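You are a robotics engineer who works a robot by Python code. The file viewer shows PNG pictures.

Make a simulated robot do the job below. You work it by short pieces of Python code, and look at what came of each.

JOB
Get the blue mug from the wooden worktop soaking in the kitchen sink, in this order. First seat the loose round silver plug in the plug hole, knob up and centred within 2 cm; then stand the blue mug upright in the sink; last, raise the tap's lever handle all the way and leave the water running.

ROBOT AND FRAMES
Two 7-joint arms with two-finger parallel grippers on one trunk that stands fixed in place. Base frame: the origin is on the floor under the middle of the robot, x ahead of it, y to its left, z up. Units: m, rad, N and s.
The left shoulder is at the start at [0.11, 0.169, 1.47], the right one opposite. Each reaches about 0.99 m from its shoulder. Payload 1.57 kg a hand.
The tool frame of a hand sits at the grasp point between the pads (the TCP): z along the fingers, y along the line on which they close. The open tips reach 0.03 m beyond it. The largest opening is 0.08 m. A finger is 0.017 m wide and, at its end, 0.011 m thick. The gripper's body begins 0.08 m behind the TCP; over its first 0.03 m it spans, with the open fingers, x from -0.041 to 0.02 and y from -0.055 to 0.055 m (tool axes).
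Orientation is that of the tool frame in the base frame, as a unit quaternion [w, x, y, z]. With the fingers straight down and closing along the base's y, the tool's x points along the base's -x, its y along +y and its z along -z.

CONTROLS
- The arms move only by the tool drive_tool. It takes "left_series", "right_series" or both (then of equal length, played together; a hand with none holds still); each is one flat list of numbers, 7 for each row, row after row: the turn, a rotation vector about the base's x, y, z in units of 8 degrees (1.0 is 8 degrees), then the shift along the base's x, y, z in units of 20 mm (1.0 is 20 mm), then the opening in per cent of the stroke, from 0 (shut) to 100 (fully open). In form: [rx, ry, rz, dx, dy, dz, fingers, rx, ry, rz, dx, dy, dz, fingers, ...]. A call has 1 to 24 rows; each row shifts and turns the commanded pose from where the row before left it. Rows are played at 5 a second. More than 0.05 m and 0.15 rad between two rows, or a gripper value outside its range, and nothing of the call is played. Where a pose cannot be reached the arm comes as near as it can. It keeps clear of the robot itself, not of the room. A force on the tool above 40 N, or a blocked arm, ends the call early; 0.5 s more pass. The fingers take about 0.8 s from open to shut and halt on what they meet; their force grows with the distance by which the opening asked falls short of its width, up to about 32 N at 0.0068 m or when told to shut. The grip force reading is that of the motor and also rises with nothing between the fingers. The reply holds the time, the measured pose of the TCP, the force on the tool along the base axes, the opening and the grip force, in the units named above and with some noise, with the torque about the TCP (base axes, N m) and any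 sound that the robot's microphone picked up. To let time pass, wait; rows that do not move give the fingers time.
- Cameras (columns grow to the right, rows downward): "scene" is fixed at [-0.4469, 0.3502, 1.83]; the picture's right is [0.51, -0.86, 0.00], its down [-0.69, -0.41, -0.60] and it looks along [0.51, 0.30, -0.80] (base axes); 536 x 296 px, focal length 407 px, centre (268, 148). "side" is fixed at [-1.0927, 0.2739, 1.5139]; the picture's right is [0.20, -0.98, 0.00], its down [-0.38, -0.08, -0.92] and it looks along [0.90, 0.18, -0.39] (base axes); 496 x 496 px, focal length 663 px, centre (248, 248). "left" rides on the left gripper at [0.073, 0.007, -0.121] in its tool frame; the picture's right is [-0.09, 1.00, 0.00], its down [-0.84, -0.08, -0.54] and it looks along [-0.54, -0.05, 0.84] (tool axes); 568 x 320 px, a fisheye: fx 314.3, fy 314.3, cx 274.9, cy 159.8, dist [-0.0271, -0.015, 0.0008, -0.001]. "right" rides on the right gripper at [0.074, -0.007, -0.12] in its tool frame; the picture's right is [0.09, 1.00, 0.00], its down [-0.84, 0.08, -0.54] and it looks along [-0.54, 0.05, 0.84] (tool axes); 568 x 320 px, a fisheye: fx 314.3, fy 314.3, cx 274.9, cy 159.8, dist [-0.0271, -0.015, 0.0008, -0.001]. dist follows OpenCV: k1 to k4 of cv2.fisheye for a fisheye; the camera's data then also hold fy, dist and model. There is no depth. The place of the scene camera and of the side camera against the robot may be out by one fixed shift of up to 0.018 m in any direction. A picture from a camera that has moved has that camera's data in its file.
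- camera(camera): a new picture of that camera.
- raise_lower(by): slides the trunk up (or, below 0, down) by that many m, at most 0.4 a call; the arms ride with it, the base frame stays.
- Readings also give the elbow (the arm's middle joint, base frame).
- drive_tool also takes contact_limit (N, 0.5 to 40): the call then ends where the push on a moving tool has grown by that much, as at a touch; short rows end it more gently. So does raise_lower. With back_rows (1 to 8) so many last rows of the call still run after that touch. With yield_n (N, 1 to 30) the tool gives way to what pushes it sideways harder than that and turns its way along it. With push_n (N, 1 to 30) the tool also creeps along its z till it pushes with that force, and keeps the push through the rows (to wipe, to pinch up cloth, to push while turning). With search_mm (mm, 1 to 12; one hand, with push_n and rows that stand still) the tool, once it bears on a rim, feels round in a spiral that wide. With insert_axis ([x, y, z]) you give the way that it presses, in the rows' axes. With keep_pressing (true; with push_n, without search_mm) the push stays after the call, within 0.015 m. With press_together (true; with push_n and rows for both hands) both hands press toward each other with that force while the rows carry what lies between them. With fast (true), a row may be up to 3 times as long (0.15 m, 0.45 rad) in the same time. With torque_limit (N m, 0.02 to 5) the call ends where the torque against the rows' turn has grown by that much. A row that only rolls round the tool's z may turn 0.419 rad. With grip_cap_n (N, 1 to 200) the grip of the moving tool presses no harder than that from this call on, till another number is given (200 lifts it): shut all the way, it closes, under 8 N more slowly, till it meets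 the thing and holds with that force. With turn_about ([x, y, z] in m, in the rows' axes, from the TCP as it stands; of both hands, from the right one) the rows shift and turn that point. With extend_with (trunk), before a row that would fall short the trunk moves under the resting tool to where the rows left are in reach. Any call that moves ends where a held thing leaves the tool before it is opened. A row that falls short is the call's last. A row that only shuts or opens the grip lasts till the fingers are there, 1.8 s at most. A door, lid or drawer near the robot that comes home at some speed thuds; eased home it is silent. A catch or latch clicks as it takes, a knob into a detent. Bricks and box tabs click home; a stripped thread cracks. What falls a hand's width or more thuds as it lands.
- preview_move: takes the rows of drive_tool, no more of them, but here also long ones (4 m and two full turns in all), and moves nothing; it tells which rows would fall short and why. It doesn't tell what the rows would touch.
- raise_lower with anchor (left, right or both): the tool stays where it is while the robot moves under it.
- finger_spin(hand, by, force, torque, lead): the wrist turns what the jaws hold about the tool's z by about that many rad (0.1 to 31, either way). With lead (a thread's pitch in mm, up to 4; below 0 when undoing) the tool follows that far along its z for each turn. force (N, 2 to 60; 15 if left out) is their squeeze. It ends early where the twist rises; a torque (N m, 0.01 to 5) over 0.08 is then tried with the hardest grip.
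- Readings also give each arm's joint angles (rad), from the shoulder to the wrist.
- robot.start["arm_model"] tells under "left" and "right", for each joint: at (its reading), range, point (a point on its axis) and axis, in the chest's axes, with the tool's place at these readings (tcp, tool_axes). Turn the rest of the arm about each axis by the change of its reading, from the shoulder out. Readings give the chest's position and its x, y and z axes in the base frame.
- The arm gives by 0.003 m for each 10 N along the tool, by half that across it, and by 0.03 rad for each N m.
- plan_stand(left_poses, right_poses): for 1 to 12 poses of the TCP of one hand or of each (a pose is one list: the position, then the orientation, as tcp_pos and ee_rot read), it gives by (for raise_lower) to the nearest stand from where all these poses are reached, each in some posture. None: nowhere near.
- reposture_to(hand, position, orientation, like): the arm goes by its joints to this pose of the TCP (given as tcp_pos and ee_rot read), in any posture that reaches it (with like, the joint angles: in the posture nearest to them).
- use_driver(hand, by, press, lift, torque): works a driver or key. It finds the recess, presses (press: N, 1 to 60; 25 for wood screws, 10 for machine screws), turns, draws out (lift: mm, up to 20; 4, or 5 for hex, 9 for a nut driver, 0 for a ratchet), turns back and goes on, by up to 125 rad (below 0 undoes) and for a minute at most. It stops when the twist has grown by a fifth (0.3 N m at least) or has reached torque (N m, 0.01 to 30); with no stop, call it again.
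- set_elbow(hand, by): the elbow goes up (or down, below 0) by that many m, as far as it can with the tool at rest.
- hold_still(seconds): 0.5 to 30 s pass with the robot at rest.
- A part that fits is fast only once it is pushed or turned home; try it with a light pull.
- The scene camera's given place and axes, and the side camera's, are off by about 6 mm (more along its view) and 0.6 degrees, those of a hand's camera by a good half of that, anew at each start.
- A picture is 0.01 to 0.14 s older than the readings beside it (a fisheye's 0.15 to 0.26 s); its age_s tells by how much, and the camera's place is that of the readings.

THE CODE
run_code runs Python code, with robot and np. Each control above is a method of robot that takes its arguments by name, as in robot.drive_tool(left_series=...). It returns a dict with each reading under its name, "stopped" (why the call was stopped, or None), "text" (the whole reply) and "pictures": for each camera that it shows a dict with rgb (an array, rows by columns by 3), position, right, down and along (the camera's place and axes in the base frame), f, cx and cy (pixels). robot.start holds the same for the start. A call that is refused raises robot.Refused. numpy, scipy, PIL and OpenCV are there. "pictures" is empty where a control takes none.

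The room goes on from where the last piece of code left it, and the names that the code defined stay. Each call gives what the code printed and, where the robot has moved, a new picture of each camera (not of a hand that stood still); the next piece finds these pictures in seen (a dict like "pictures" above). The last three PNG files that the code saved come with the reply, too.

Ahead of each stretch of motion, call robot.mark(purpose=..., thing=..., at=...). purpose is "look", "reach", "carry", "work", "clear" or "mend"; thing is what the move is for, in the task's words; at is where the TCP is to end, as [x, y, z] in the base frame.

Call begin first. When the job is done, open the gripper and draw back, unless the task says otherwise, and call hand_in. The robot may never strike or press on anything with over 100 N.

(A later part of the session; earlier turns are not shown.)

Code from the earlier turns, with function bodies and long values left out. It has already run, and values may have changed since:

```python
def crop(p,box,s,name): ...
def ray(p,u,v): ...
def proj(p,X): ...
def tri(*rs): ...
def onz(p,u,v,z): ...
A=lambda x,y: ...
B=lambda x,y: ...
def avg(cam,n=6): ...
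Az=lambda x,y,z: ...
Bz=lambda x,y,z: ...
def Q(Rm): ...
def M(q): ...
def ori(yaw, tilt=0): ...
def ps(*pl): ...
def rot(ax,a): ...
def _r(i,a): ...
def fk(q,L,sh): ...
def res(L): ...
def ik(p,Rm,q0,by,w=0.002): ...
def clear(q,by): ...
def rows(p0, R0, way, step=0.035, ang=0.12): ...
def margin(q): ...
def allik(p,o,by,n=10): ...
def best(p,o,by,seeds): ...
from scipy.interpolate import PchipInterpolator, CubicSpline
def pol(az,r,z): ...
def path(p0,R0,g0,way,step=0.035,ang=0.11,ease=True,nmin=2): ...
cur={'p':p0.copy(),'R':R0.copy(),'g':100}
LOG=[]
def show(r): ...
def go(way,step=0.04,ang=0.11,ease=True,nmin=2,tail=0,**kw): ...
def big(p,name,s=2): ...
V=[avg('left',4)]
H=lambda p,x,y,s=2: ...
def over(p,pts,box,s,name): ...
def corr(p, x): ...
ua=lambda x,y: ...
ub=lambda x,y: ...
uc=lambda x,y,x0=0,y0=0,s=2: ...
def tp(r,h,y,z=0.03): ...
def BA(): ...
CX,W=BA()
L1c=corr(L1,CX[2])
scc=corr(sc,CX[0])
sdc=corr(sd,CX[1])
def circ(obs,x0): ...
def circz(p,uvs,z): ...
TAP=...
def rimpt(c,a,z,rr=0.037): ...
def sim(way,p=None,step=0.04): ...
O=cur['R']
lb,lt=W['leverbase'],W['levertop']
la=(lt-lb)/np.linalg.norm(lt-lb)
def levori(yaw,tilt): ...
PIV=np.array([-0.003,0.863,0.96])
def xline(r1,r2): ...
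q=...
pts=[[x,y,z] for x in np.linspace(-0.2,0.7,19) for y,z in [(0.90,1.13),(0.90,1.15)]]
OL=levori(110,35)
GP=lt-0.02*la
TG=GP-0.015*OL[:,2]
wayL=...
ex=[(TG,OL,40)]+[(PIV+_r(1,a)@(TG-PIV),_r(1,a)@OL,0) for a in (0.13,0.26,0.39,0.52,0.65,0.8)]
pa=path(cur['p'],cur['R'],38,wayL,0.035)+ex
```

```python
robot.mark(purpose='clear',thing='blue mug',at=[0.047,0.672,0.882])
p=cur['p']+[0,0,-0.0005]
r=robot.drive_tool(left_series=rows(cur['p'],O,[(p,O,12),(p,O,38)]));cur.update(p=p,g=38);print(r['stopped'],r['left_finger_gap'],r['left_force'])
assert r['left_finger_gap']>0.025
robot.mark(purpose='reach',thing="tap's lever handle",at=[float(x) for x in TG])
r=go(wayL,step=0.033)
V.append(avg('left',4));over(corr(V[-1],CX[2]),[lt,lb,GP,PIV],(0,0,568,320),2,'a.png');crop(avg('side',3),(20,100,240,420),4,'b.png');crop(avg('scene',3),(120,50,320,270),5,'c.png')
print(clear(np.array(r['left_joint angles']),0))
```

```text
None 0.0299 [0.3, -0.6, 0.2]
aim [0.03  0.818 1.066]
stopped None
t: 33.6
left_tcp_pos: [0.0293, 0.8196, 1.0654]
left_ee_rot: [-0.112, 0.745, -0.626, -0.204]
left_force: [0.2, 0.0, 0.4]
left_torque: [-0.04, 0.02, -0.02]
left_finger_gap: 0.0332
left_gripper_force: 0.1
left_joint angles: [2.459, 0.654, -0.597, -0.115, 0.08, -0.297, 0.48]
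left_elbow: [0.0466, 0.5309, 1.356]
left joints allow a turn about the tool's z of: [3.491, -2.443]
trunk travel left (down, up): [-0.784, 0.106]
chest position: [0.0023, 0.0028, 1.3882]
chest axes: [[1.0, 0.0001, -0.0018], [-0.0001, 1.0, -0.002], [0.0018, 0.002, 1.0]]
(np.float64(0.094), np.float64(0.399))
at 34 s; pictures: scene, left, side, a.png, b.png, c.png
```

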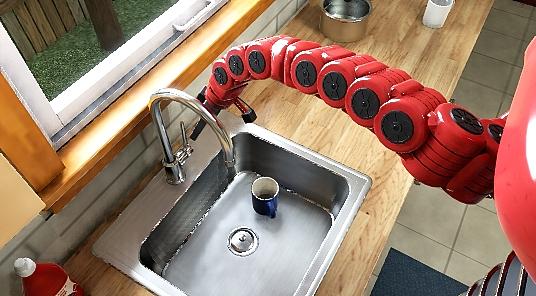

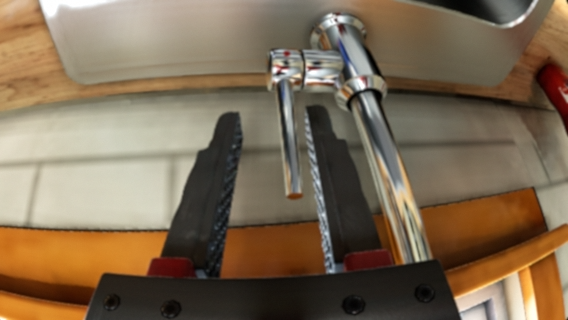

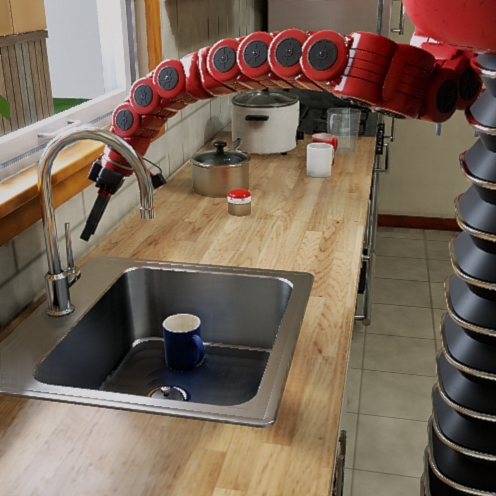

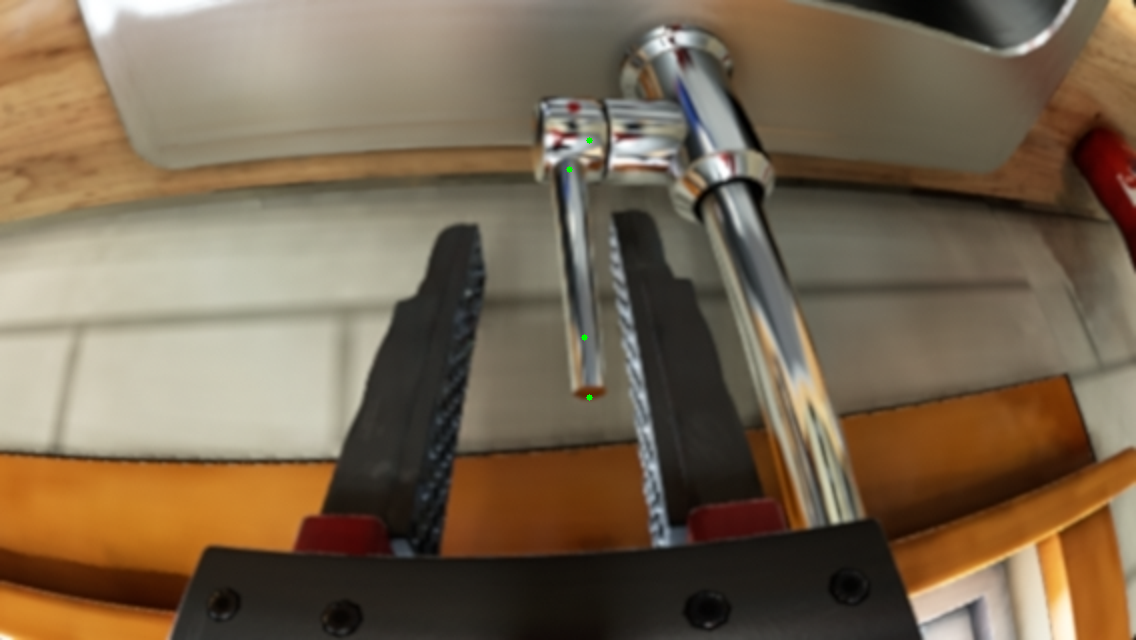

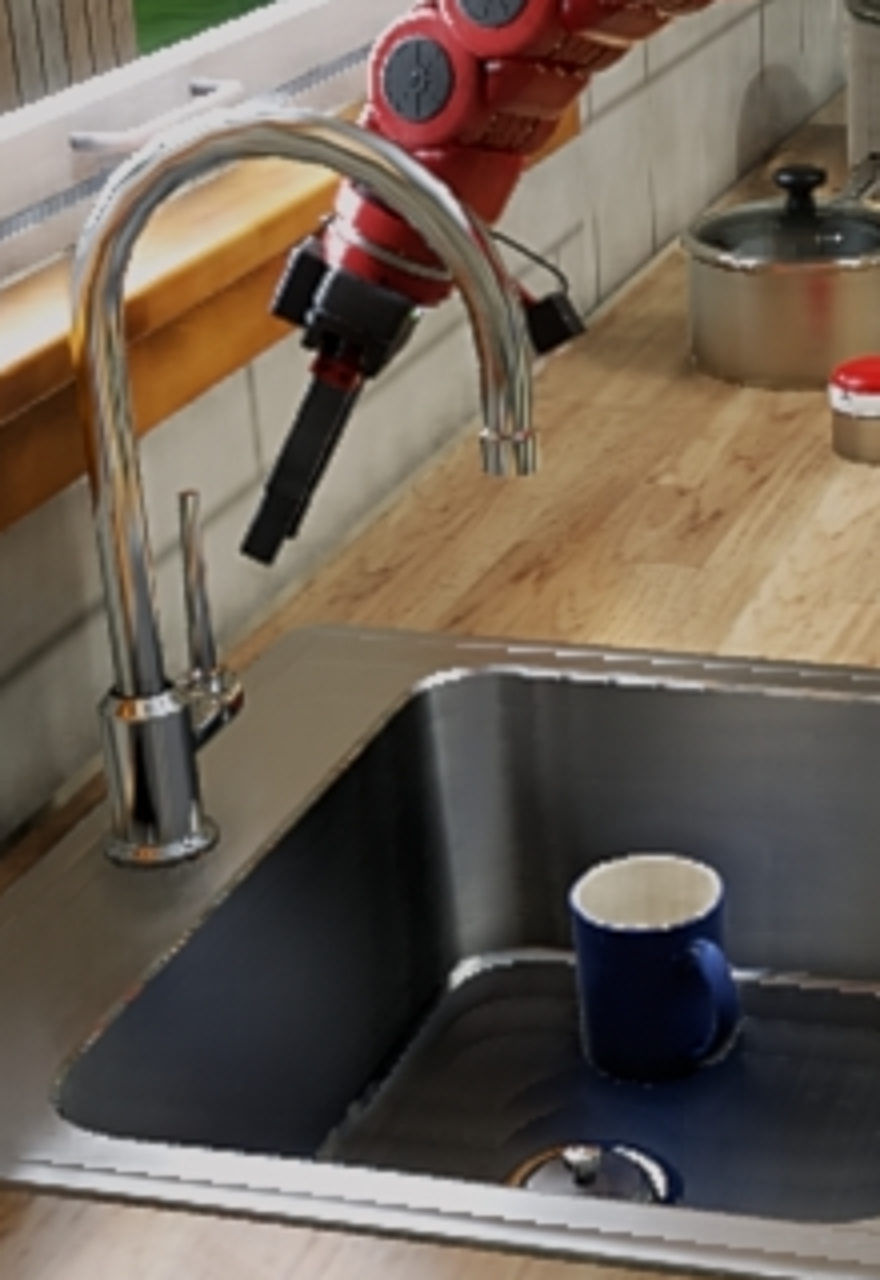

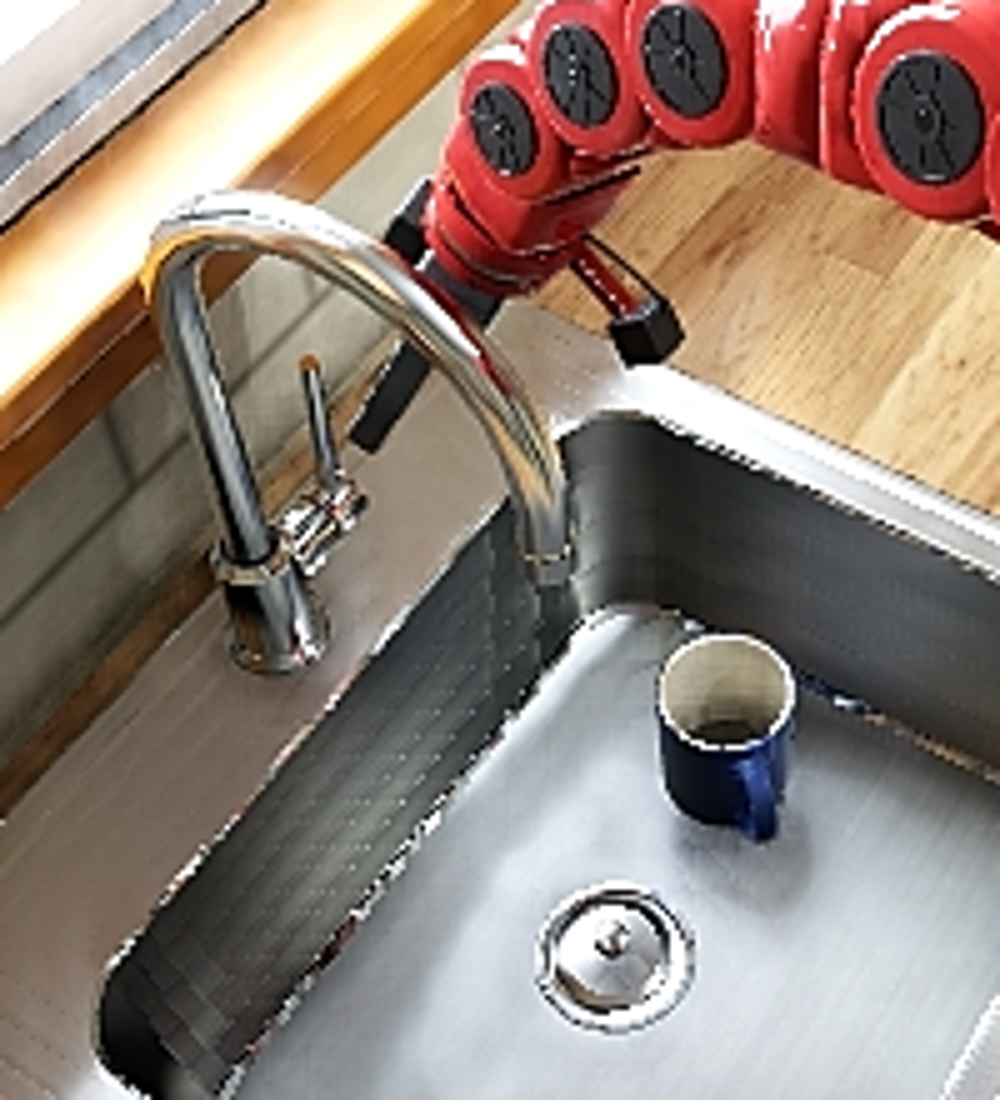

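```python
robot.mark(purpose='reach',thing="tap's lever handle",at=[float(x) for x in TG])
r=go([(TG+[0.0005,-0.0005,-0.001],OL,36)],step=0.018)
if not r['stopped'] and np.linalg.norm(r['left_force'])<3:
    r=robot.drive_tool(left_series=[0,0,0,0,0,0,0],grip_cap_n=12);cur['g']=0;show(r);LOG.append(r)
V.append(avg('left',4));over(corr(V[-1],CX[2]),[lt,lb,GP,PIV],(0,0,568,320),2,'a.png');crop(avg('side',3),(20,150,160,330),6,'b.png');crop(avg('scene',3),(140,60,260,200),8,'c.png')
```

```text
aim [0.0165 0.855  1.0575]
stopped None
t: 35.7
left_tcp_pos: [0.0164, 0.8542, 1.0586]
left_ee_rot: [-0.155, 0.739, -0.602, -0.259]
left_force: [1.2, -0.5, 0.5]
left_torque: [-0.01, 0.02, 0.02]
left_finger_gap: 0.03
left_gripper_force: 0.0
left_joint angles: [2.337, 0.651, -0.527, -0.164, -0.073, -0.206, 0.593]
left_elbow: [0.0498, 0.546, 1.3517]
left joints allow a turn about the tool's z of: [3.491, -2.443]
trunk travel left (down, up): [-0.784, 0.106]
chest position: [0.0024, 0.0028, 1.388]
chest axes: [[1.0, 0.0, -0.0018], [0.0, 1.0, -0.002], [0.0018, 0.002, 1.0]]
stopped None
t: 37.8
left_tcp_pos: [0.0158, 0.8531, 1.0582]
left_ee_rot: [-0.159, 0.741, -0.6, -0.256]
left_force: [-2.9, 0.1, 0.2]
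left_mean force: [-0.9, 0.05, -0.05]
left_torque: [-0.01, -0.41, -0.01]
left_finger_gap: 0.0115
left_gripper_force: 14.1
left_joint angles: [2.337, 0.651, -0.525, -0.164, -0.068, -0.204, 0.593]
left_elbow: [0.0534, 0.5469, 1.3524]
left joints allow a turn about the tool's z of: [3.491, -2.443]
trunk travel left (down, up): [-0.784, 0.106]
chest position: [0.0013, 0.0031, 1.389]
chest axes: [[1.0, 0.0, -0.0013], [0.0, 1.0, -0.0019], [0.0013, 0.0019, 1.0]]
at 38 s; pictures: scene, left, side, a.png, b.png, c.png
```

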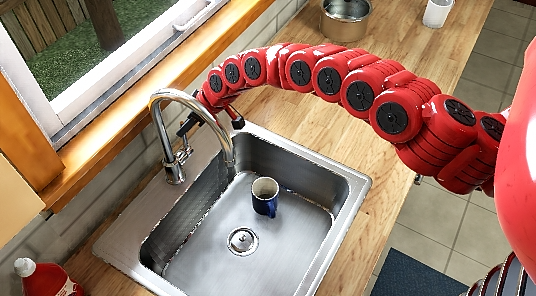

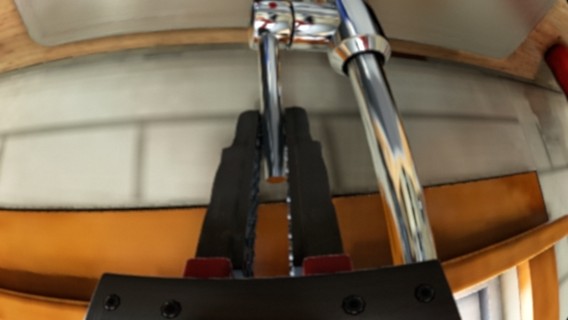

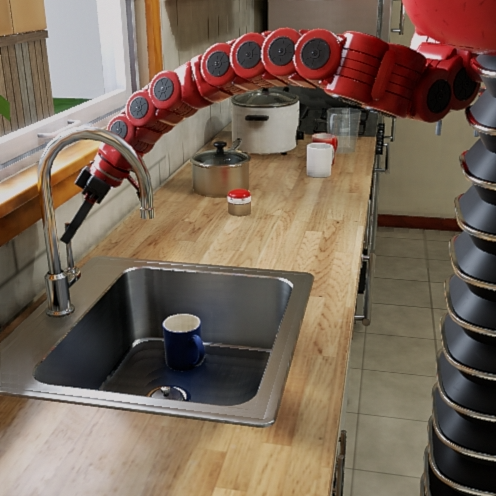

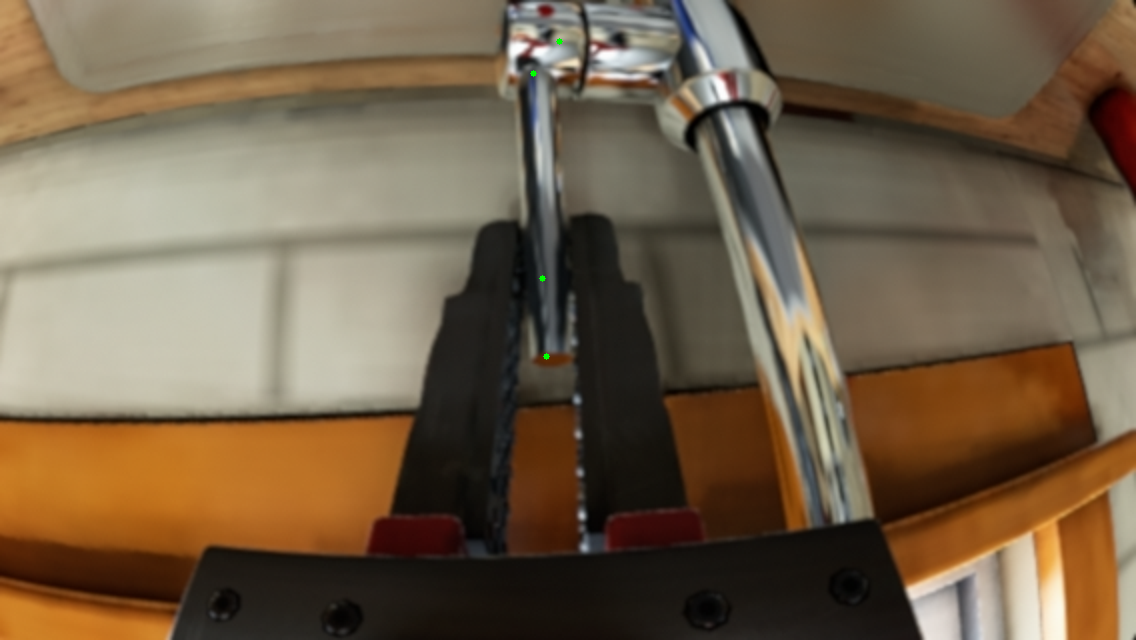

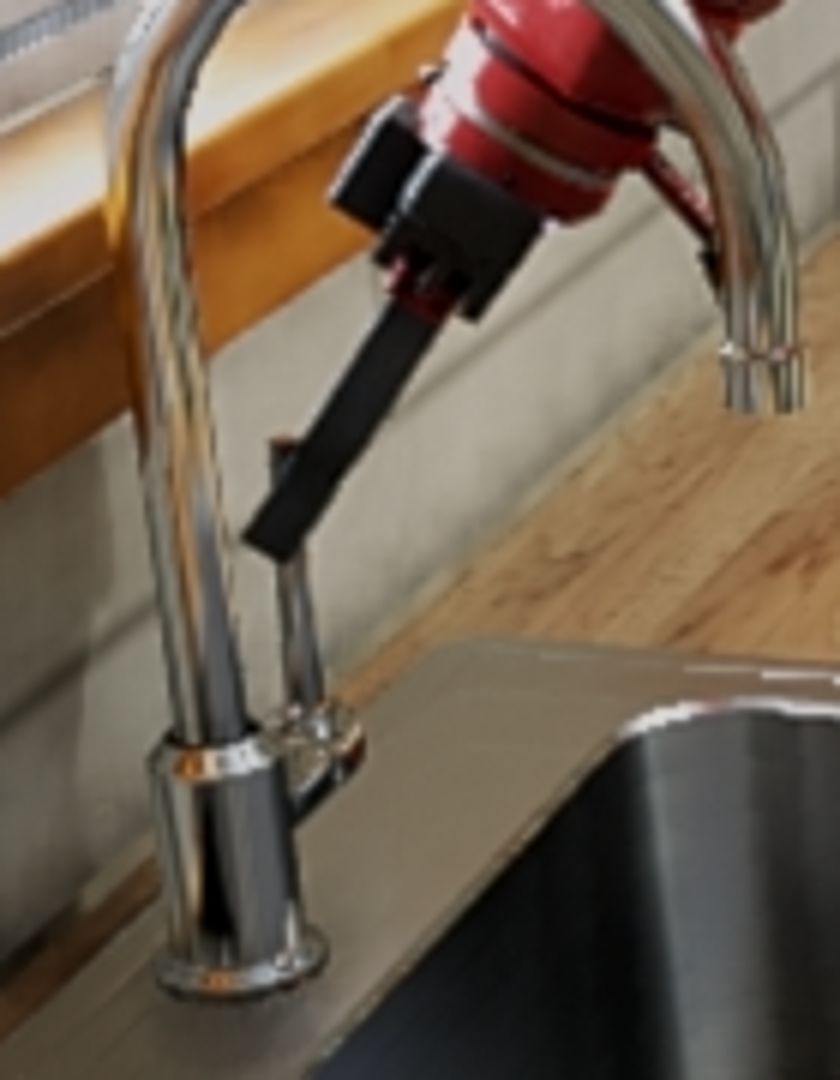

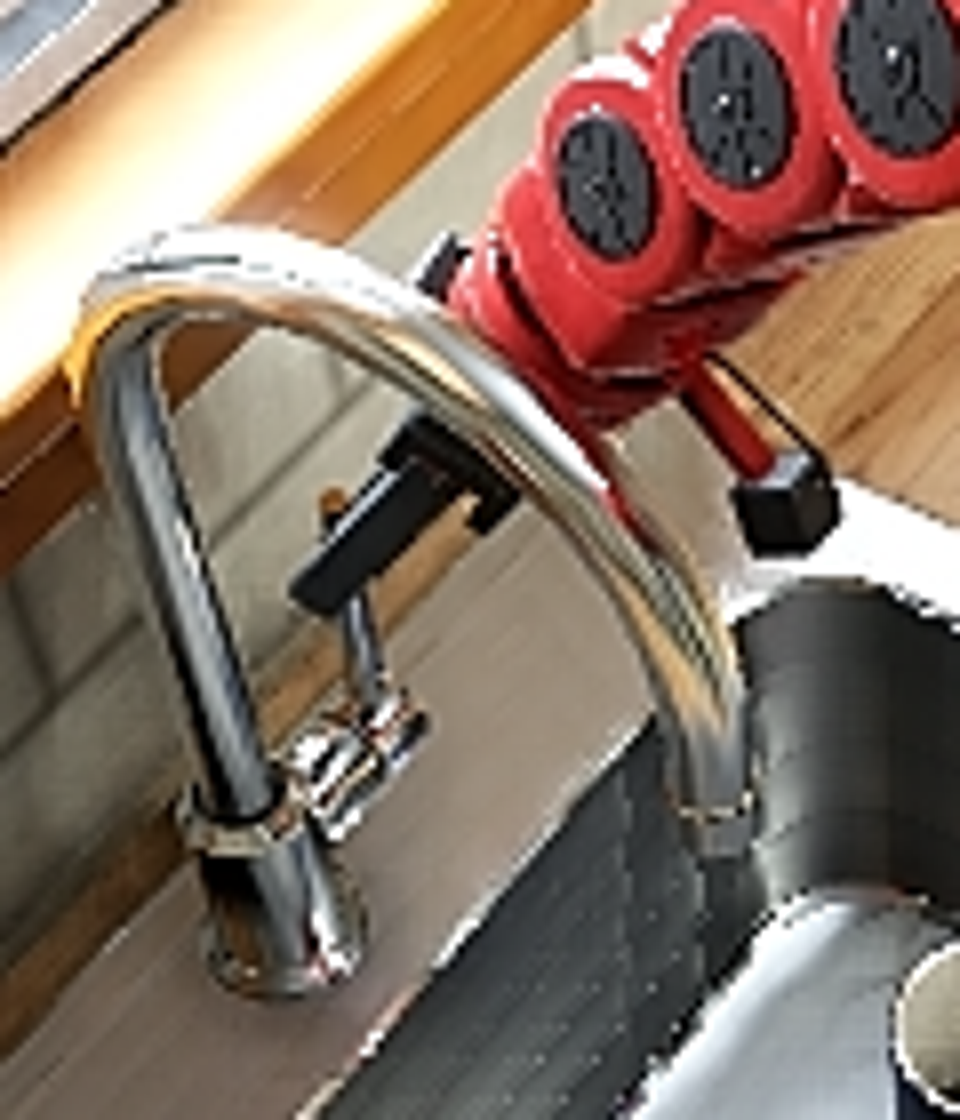

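```python
P0=cur['p'].copy()
def arc(a,lag=0.06): return (PIV+_r(1,a)@(P0-PIV),_r(1,a-min(lag,a*0.5))@OL,0)
robot.mark(purpose='work',thing="tap's lever handle",at=[float(x) for x in arc(0.52)[0]])
r=go([arc(a) for a in np.linspace(0.03,0.27,9)],step=0.0031,ease=False,contact_limit=9)
def look():
    V.append(avg('left',4));over(corr(V[-1],CX[2]),[lt,lb,PIV],(0,0,568,320),2,'a.png');crop(avg('side',3),(20,150,220,420),4,'b.png');crop(avg('scene',3),(140,60,300,270),5,'c.png')
look()
```

```text
aim [0.0418 0.855  1.0488]
stopped stopped in row 3 (left hand): the force on the tool changed by as much as was asked; the commanded pose now lies on the row's line, as far along as the tool got
t: 38.9
left_tcp_pos: [0.0161, 0.853, 1.058]
left_ee_rot: [-0.154, 0.738, -0.6, -0.267]
left_force: [-3.1, 1.9, 0.6]
left_torque: [0.2, -0.3, 0.06]
left_finger_gap: 0.012
left_gripper_force: 13.0
left_joint angles: [2.307, 0.66, -0.52, -0.18, -0.087, -0.19, 0.625]
left_elbow: [0.059, 0.5482, 1.3566]
left joints allow a turn about the tool's z of: [3.665, -2.269]
trunk travel left (down, up): [-0.784, 0.106]
chest position: [0.0016, 0.0033, 1.389]
chest axes: [[1.0, -0.0004, -0.0015], [0.0004, 1.0, -0.002], [0.0015, 0.002, 1.0]]
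stopped in row 3 (left hand): the force on the tool changed by as much as was asked; the commanded pose now lies on the row's line, as far along as the tool got
at 39 s; pictures: scene, side, a.png, b.png, c.png
```

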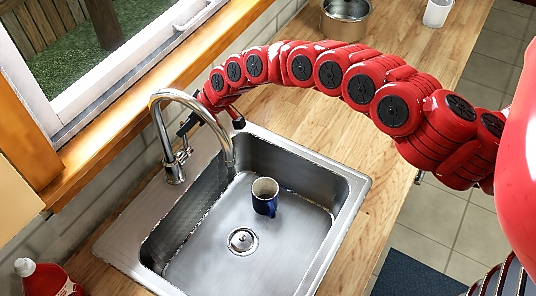

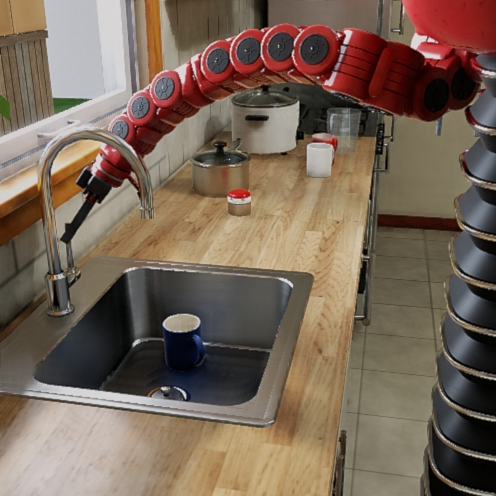

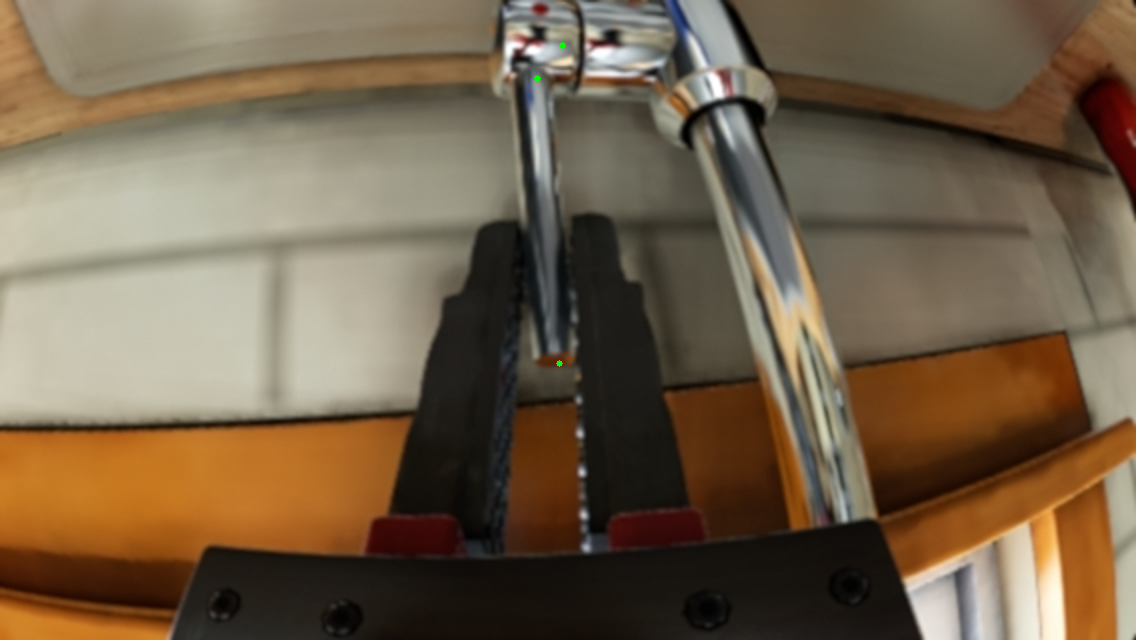

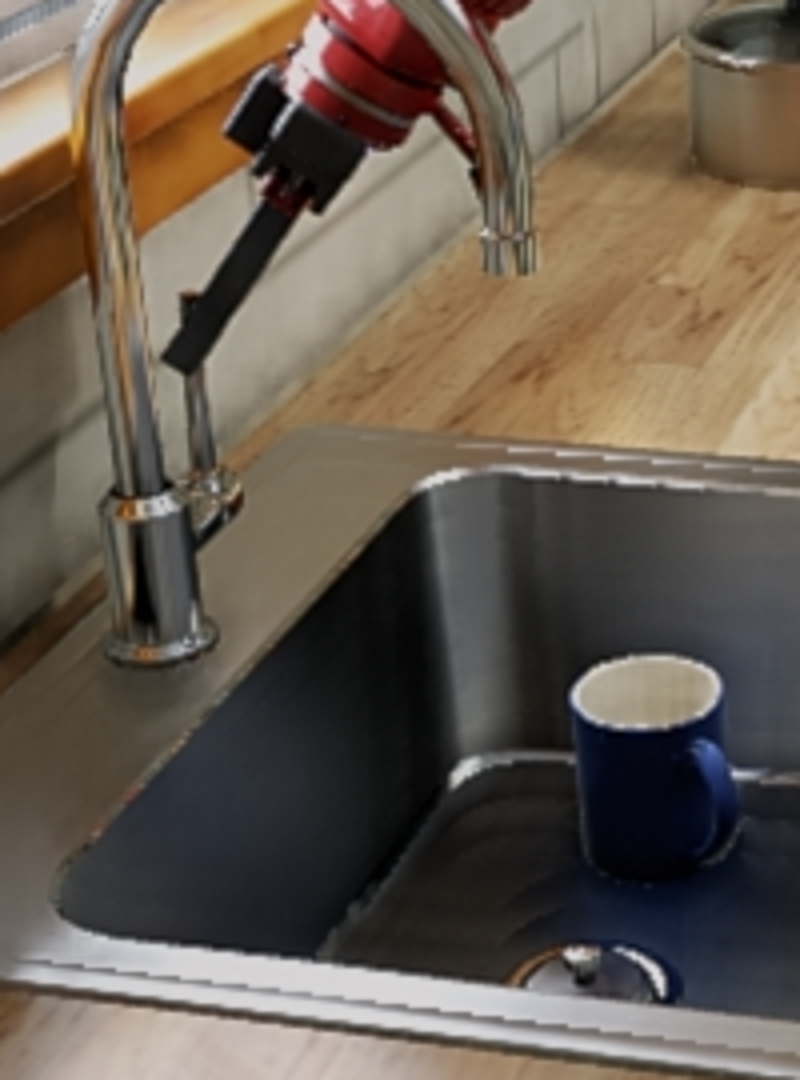

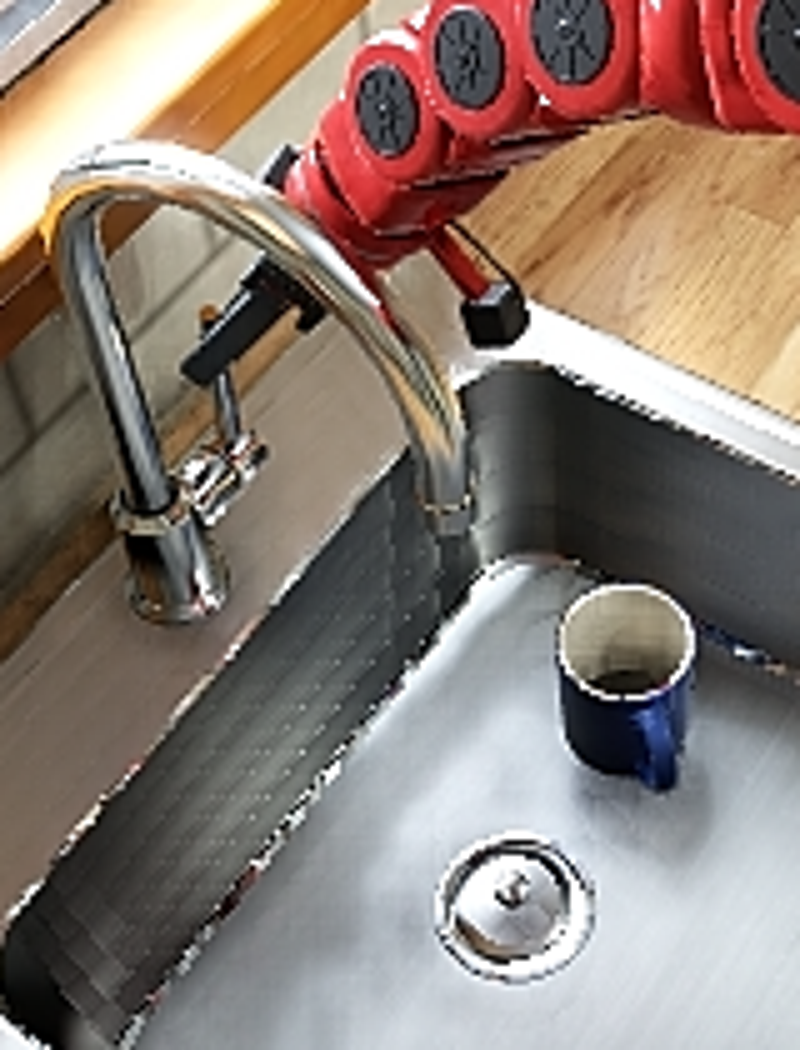

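```python
P1=cur['p'].copy();O1=cur['R'].copy()
G1=P1+0.015*O1[:,2]
def arcx(a,k=0.35):
    Oa=_r(0,-k*a)@O1
    g=PIV+_r(0,a)@(G1-PIV)
    return (g-0.015*Oa[:,2],Oa,0)
robot.mark(purpose='work',thing="tap's lever handle",at=[float(x) for x in arcx(0.14)[0]])
r=go([arcx(a) for a in np.linspace(0.02,0.14,7)],step=0.002,ease=False,contact_limit=7)
look()
```

```text
aim [0.0161 0.8416 1.0573]
stopped None
t: 40.9
left_tcp_pos: [0.0162, 0.8441, 1.0564]
left_ee_rot: [-0.136, 0.738, -0.609, -0.256]
left_force: [-2.4, 6.4, 0.9]
left_torque: [0.17, -0.28, -0.01]
left_finger_gap: 0.0132
left_gripper_force: 12.6
left_joint angles: [2.346, 0.66, -0.545, -0.166, -0.049, -0.218, 0.586]
left_elbow: [0.0585, 0.543, 1.3589]
left joints allow a turn about the tool's z of: [3.491, -2.443]
trunk travel left (down, up): [-0.784, 0.106]
chest position: [0.0028, 0.0042, 1.3887]
chest axes: [[1.0, 0.0, -0.0014], [0.0, 1.0, -0.0027], [0.0014, 0.0027, 1.0]]
at 46 s; pictures: scene, left, side, a.png, b.png, c.png
```

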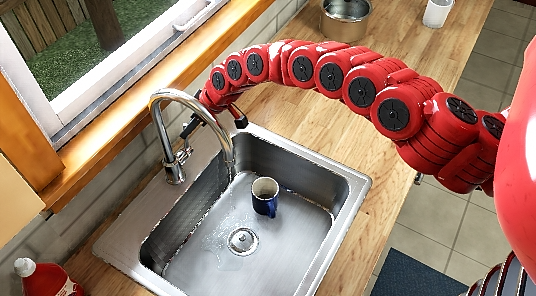

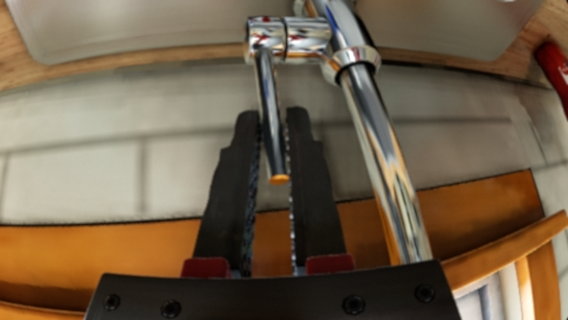

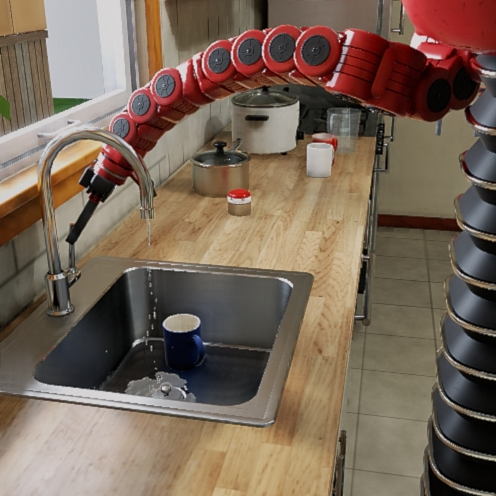

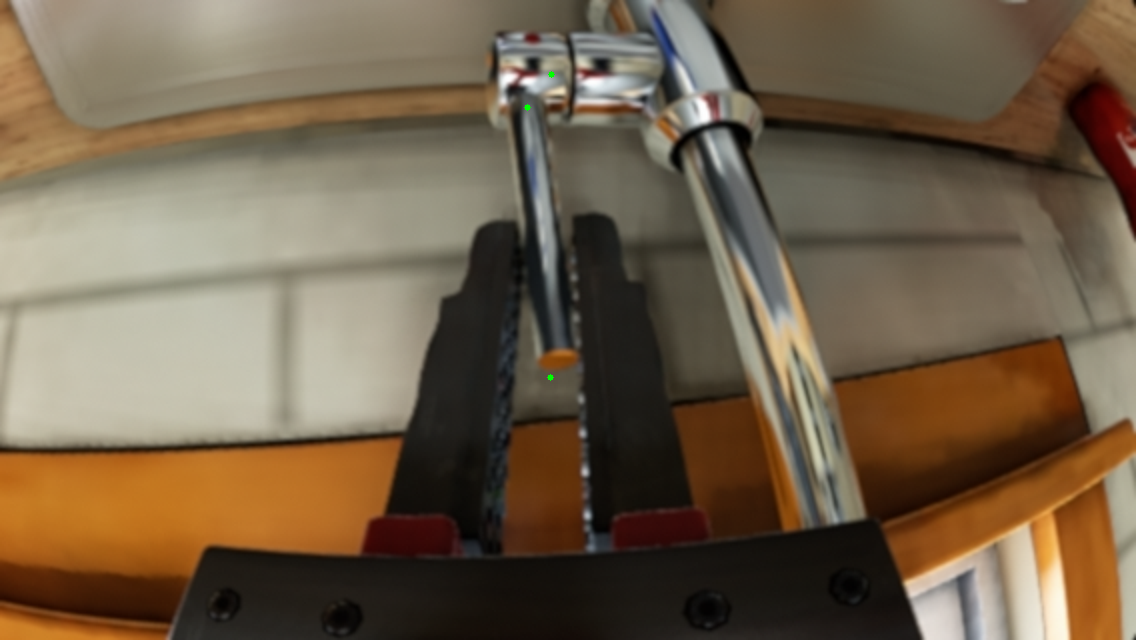

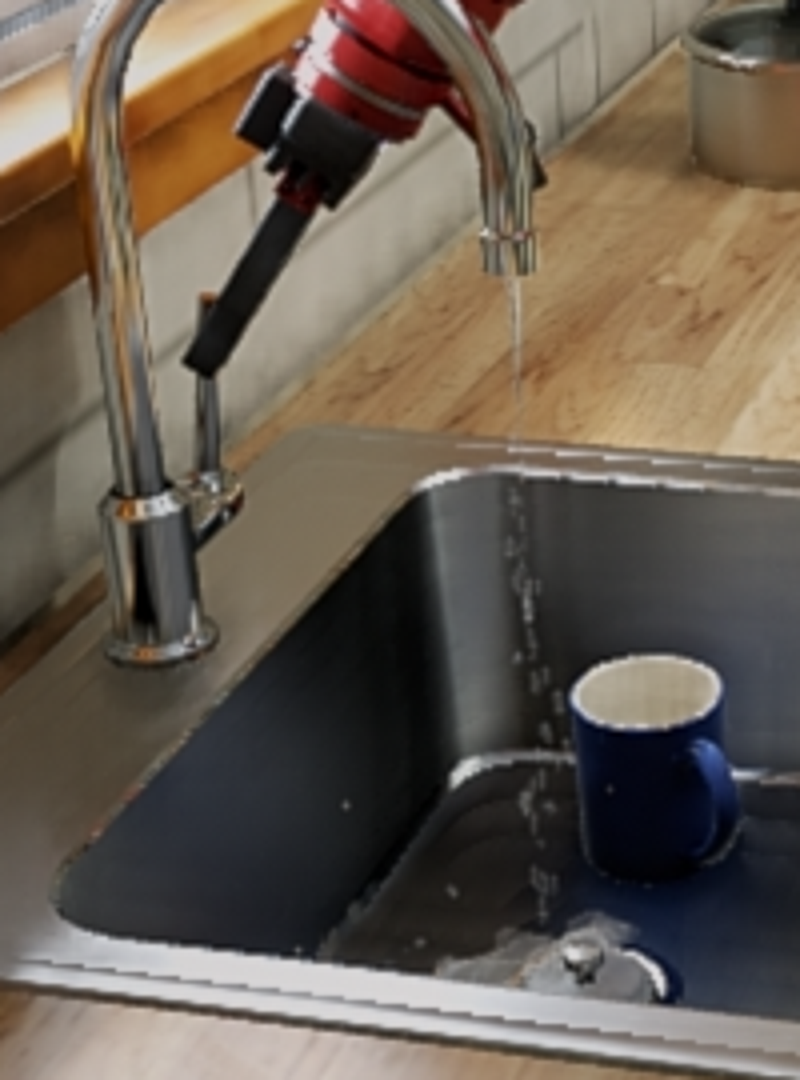

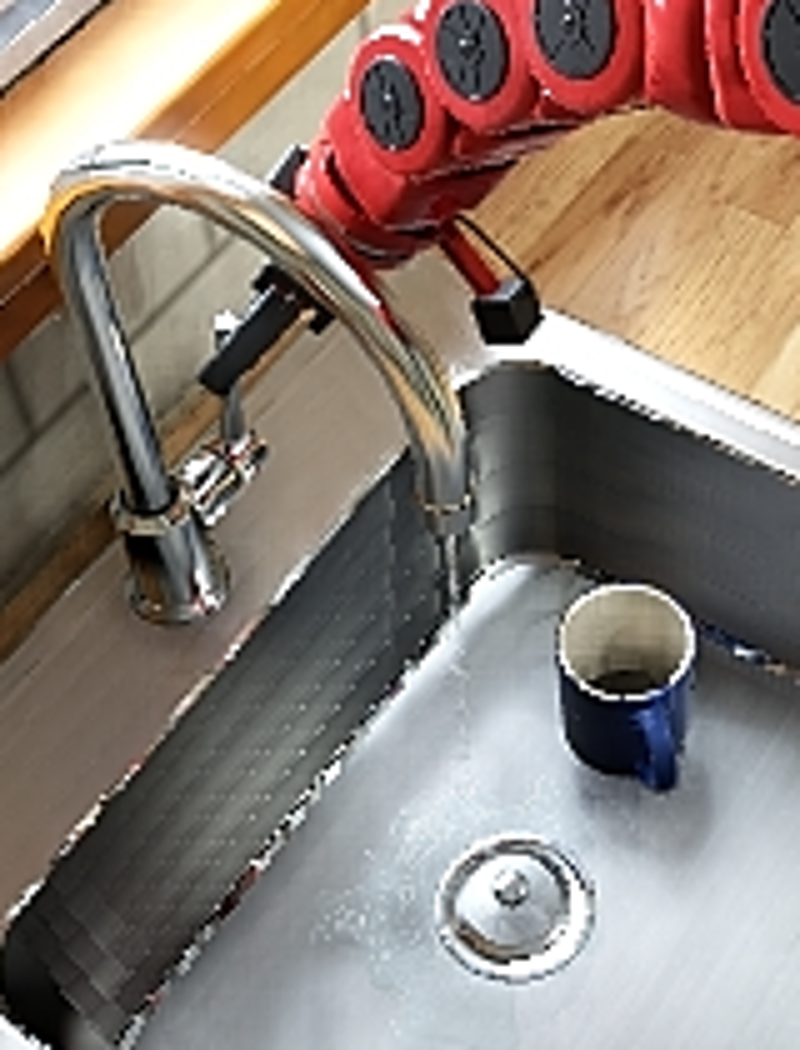

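```python
HUB=np.array([0.012,0.8635,0.96])
TH=[0.085,0.3,0.52,0.8,1.1,1.57]
Wf=PchipInterpolator(TH,[(0.21,-0.50,0.84),(0.30,-0.44,0.845),(0.40,-0.39,0.83),(0.55,-0.36,0.75),(0.65,-0.34,0.68),(0.8,-0.31,0.51)])
def lev(th): return np.array([0,-np.sin(th),np.cos(th)])
def inhand(P,O,th):
    X=(HUB+np.linspace(0.02,0.107,88)[:,None]*lev(th)-P)@O
    return X
def cage(th,gap=0.036,rr=0.083,zz=0.018):
    w=Wf(th);w/=np.linalg.norm(w);z=-w;t=np.array([0,-np.cos(th),-np.sin(th)])
    y=t-(t@z)*z;y/=np.linalg.norm(y);O=np.stack([np.cross(y,z),y,z],1)
    P=HUB+rr*lev(th)-zz*z
    X=inhand(P,O,th);m=(np.abs(X[:,0])<0.0095)&(X[:,2]<0.03)
    P=P+y*(X[m,1].min()-0.0055+gap/2)
    return P,O,gap/0.08*100
def fdist(P,O,g,th):
    X=inhand(P,O,th);h=g*0.0004;o=[]
    for s in(-1,1):
        lo=np.array([-0.0095,h,-0.08]);hi=np.array([0.0085,h+0.012,0.03]);Y=X*[1,s,1]
        o.append(np.linalg.norm(Y-np.clip(Y,lo,hi),axis=1).min()-0.005)
    return np.round(o,4)
P,O,g=cage(0.085);Pc=P-0.003*O[:,1]
pa=path(cur['p'],cur['R'],45,[(Pc,O,g)],ang=0.14,ease=False)
for a in pa: print(a[0],fdist(*a,0.085))
ex=[cage(t) for t in np.linspace(0.085,1.57,12)]
print(robot.preview_move(left_series=rows(cur['p'],cur['R'],pa+ex))['text'])
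q=np.array(LOG[-1]['left_joint angles'])
for (P,O_,g),th in zip(pa+ex,[0.085]*len(pa)+list(np.linspace(0.085,1.57,12))):
    q,e=ik(P,O_,q,0);C=np.array([P+O_@[x,y,z] for x in (-0.041,0.02) for y in (-0.055,0,0.055) for z in (-0.08,-0.125)]+[P+O_@[0.083,0.007,-0.13]])
    print(round(th,2),P,q.round(2),round(e,4),'ymax',C[:,1].max().round(3),'tap',np.linalg.norm(C[:,None]-TAP[None],axis=2).min().round(3),fdist(P,O_,g,th))
```

```text
[0.0161 0.8423 1.0574] [0.0109 0.0136]
[0.016  0.8429 1.0574] [0.0112 0.0147]
[0.016  0.8435 1.0575] [0.0101 0.0141]
[0.016  0.8441 1.0576] [0.0086 0.0132]
[0.016  0.8447 1.0577] [0.0071 0.0121]
[0.0159 0.8454 1.0578] [0.0058 0.0108]
[0.0159 0.846  1.0578] [0.0049 0.0095]
[0.0159 0.8466 1.0579] [0.0042 0.0082]
[0.0159 0.8472 1.058 ] [0.0038 0.0069]
[0.0158 0.8479 1.0581] [0.0035 0.0057]
left hand would fall short: row 22 (row 22: joint 7 at its end (1 is at the shoulder); short by 0.004 m and 0.052 rad; another posture of the arm reaches the last pose; with extend_with the robot looks for a place from which the rows are in reach)
0.09 [0.0161 0.8423 1.0574] [ 2.36  0.65 -0.54 -0.15 -0.08 -0.24  0.73] 0.0 ymax 0.853 tap 0.053 [0.0109 0.0136]
0.09 [0.016  0.8429 1.0574] [ 2.36  0.65 -0.54 -0.15 -0.08 -0.24  0.86] 0.0 ymax 0.857 tap 0.058 [0.0112 0.0147]
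0.09 [0.016  0.8435 1.0575] [ 2.35  0.65 -0.53 -0.15 -0.08 -0.24  0.99] 0.0 ymax 0.86 tap 0.064 [0.0101 0.0141]
0.09 [0.016  0.8441 1.0576] [ 2.34  0.65 -0.53 -0.15 -0.08 -0.24  1.12] 0.0 ymax 0.862 tap 0.07 [0.0086 0.0132]
0.09 [0.016  0.8447 1.0577] [ 2.33  0.65 -0.52 -0.15 -0.09 -0.24  1.25] 0.0 ymax 0.864 tap 0.068 [0.0071 0.0121]
0.09 [0.0159 0.8454 1.0578] [ 2.32  0.65 -0.52 -0.15 -0.09 -0.24  1.38] 0.0 ymax 0.864 tap 0.067 [0.0058 0.0108]
0.09 [0.0159 0.846  1.0578] [ 2.32  0.65 -0.51 -0.15 -0.09 -0.24  1.51] 0.0 ymax 0.863 tap 0.067 [0.0049 0.0095]
0.09 [0.0159 0.8466 1.0579] [ 2.31  0.65 -0.51 -0.15 -0.09 -0.24  1.63] 0.0 ymax 0.861 tap 0.068 [0.0042 0.0082]
0.09 [0.0159 0.8472 1.058 ] [ 2.3   0.65 -0.5  -0.16 -0.09 -0.23  1.76] 0.0 ymax 0.858 tap 0.059 [0.0038 0.0069]
0.09 [0.0158 0.8479 1.0581] [ 2.29  0.65 -0.5  -0.16 -0.09 -0.23  1.89] 0.0 ymax 0.856 tap 0.052 [0.0035 0.0057]
0.08 [0.0155 0.8453 1.0566] [ 2.31  0.65 -0.51 -0.15 -0.08 -0.24  1.9 ] 0.0 ymax 0.853 tap 0.052 [0.0005 0.0084]
0.22 [0.0163 0.8314 1.0533] [ 2.34  0.65 -0.55 -0.15 -0.14 -0.27  2.01] 0.0 ymax 0.844 tap 0.06 [0.0005 0.0153]
0.36 [0.0175 0.8179 1.0486] [ 2.34  0.65 -0.57 -0.14 -0.2  -0.29  2.12] 0.0 ymax 0.835 tap 0.069 [0.0005 0.0217]
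0.49 [0.0191 0.8065 1.043 ] [ 2.31  0.65 -0.58 -0.15 -0.26 -0.31  2.25] 0.0 ymax 0.828 tap 0.079 [0.0005 0.024 ]
0.62 [0.021  0.7988 1.037 ] [ 2.28  0.63 -0.58 -0.15 -0.38 -0.33  2.42] 0.0 ymax 0.823 tap 0.09 [0.0003 0.0201]
0.76 [0.023  0.7917 1.0291] [ 2.24  0.61 -0.58 -0.15 -0.52 -0.36  2.61] 0.0 ymax 0.817 tap 0.103 [0.0001 0.0175]
0.9 [0.0244 0.7856 1.0203] [ 2.22  0.59 -0.58 -0.14 -0.64 -0.38  2.78] 0.0 ymax 0.811 tap 0.115 [0.0004 0.0157]
1.03 [0.0258 0.7799 1.01  ] [ 2.2   0.56 -0.57 -0.13 -0.76 -0.41  2.94] 0.0 ymax 0.804 tap 0.121 [0.0002 0.0155]
1.16 [0.0273 0.7756 0.9986] [ 2.25  0.47 -0.58 -0.06 -1.02 -0.47  3.  ] 0.0 ymax 0.797 tap 0.123 [0.0003 0.0163]
1.3 [0.0288 0.7729 0.9862] [ 2.18  0.37 -0.53  0.02 -1.32 -0.5   3.  ] 0.0 ymax 0.793 tap 0.122 [0.0004 0.0179]
1.44 [0.0303 0.772  0.9732] [ 1.87  0.31 -0.37  0.12 -1.39 -0.5   3.  ] 0.0 ymax 0.801 tap 0.126 [0.0004 0.0197]
1.57 [0.0315 0.7729 0.9601] [ 1.31  0.28 -0.01  0.2  -1.01 -0.5   3.  ] 0.0132 ymax 0.809 tap 0.137 [0.0006 0.0213]
at 51 s; pictures: scene, side
```

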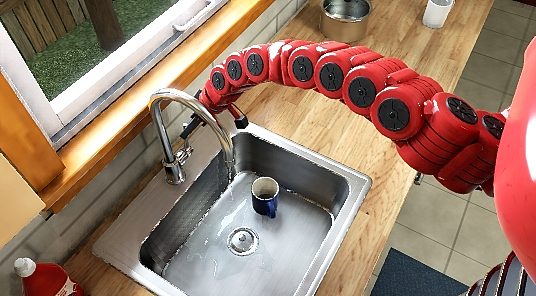

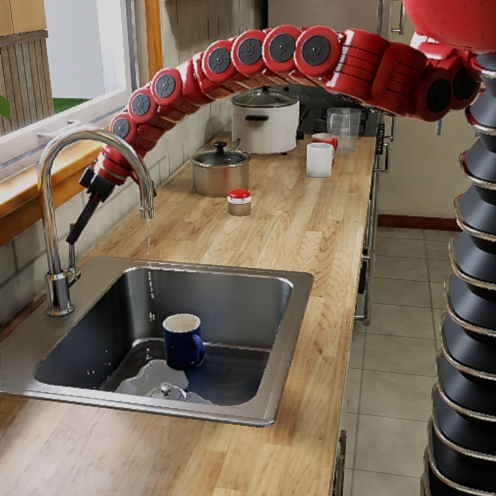

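```python
robot.mark(purpose='reach',thing="tap's lever handle",at=[float(x) for x in Pc])
pb=[(cur['p'],cur['R'],45)]+pa
r=robot.drive_tool(left_series=rows(cur['p'],cur['R'],pb));LOG.append(r);show(r)
cur.update(p=pa[-1][0],R=pa[-1][1],g=45)
assert not r['stopped'] and np.linalg.norm(r['left_force'])<4
ths=np.linspace(0.085,0.80,24);pc=[cage(t) for t in ths]
robot.mark(purpose='work',thing="tap's lever handle",at=[float(x) for x in pc[-1][0]])
r=robot.drive_tool(left_series=rows(cur['p'],cur['R'],pc),contact_limit=12);LOG.append(r);show(r)
if r['stopped']: cur.update(p=np.array(r['left_tcp_pos']),R=M(r['left_ee_rot']))
else: cur.update(p=pc[-1][0],R=pc[-1][1])
def look2():
    arcp=[np.array([0.0146,0.8635,0.96])+0.106*lev(t) for t in np.radians([0,15,30,45,60,75,90])]
    V.append(avg('left',1));over(corr(V[-1],CX[2]),arcp,(0,0,568,320),2,'a.png')
    over(corr(avg('side',1),CX[1]),arcp,(30,190,170,330),7,'b.png');over(corr(avg('scene',1),CX[0]),arcp,(150,90,270,210),8,'c.png')
look2()
```

```text
stopped None
t: 55.8
left_tcp_pos: [0.0155, 0.8475, 1.0576]
left_ee_rot: [-0.249, 0.961, -0.025, -0.115]
left_force: [0.4, 0.2, -0.2]
left_torque: [0.0, 0.02, 0.03]
left_finger_gap: 0.0359
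left_gripper_force: 0.1
left_joint angles: [2.381, 0.606, -0.527, -0.099, -0.168, -0.286, 1.878]
left_elbow: [0.0454, 0.5461, 1.3354]
left joints allow a turn about the tool's z of: [4.887, -1.571]
trunk travel left (down, up): [-0.784, 0.106]
chest position: [0.0028, 0.0039, 1.3894]
chest axes: [[1.0, 0.0, -0.0018], [-0.0001, 1.0, -0.002], [0.0018, 0.002, 1.0]]
stopped stopped in row 24 (left hand): the force on the tool changed by as much as was asked; the commanded pose now lies on the row's line, as far along as the tool got
t: 61.6
left_tcp_pos: [0.0238, 0.7953, 1.0351]
left_ee_rot: [-0.235, 0.929, 0.138, -0.251]
left_force: [-0.3, 3.0, 0.7]
left_torque: [0.07, 0.0, -0.05]
left_finger_gap: 0.0364
left_gripper_force: 1.6
left_joint angles: [2.215, 0.628, -0.572, -0.161, -0.485, -0.342, 2.609]
left_elbow: [0.1212, 0.545, 1.3304]
left joints allow a turn about the tool's z of: [5.585, -1.047]
trunk travel left (down, up): [-0.784, 0.106]
chest position: [0.003, 0.0038, 1.3895]
chest axes: [[1.0, 0.0001, -0.0019], [-0.0001, 1.0, -0.002], [0.0019, 0.002, 1.0]]
stopped in row 24 (left hand): the force on the tool changed by as much as was asked; the commanded pose now lies on the row's line, as far along as the tool got
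at 64 s; pictures: scene, left, side, a.png, b.png, c.png
```

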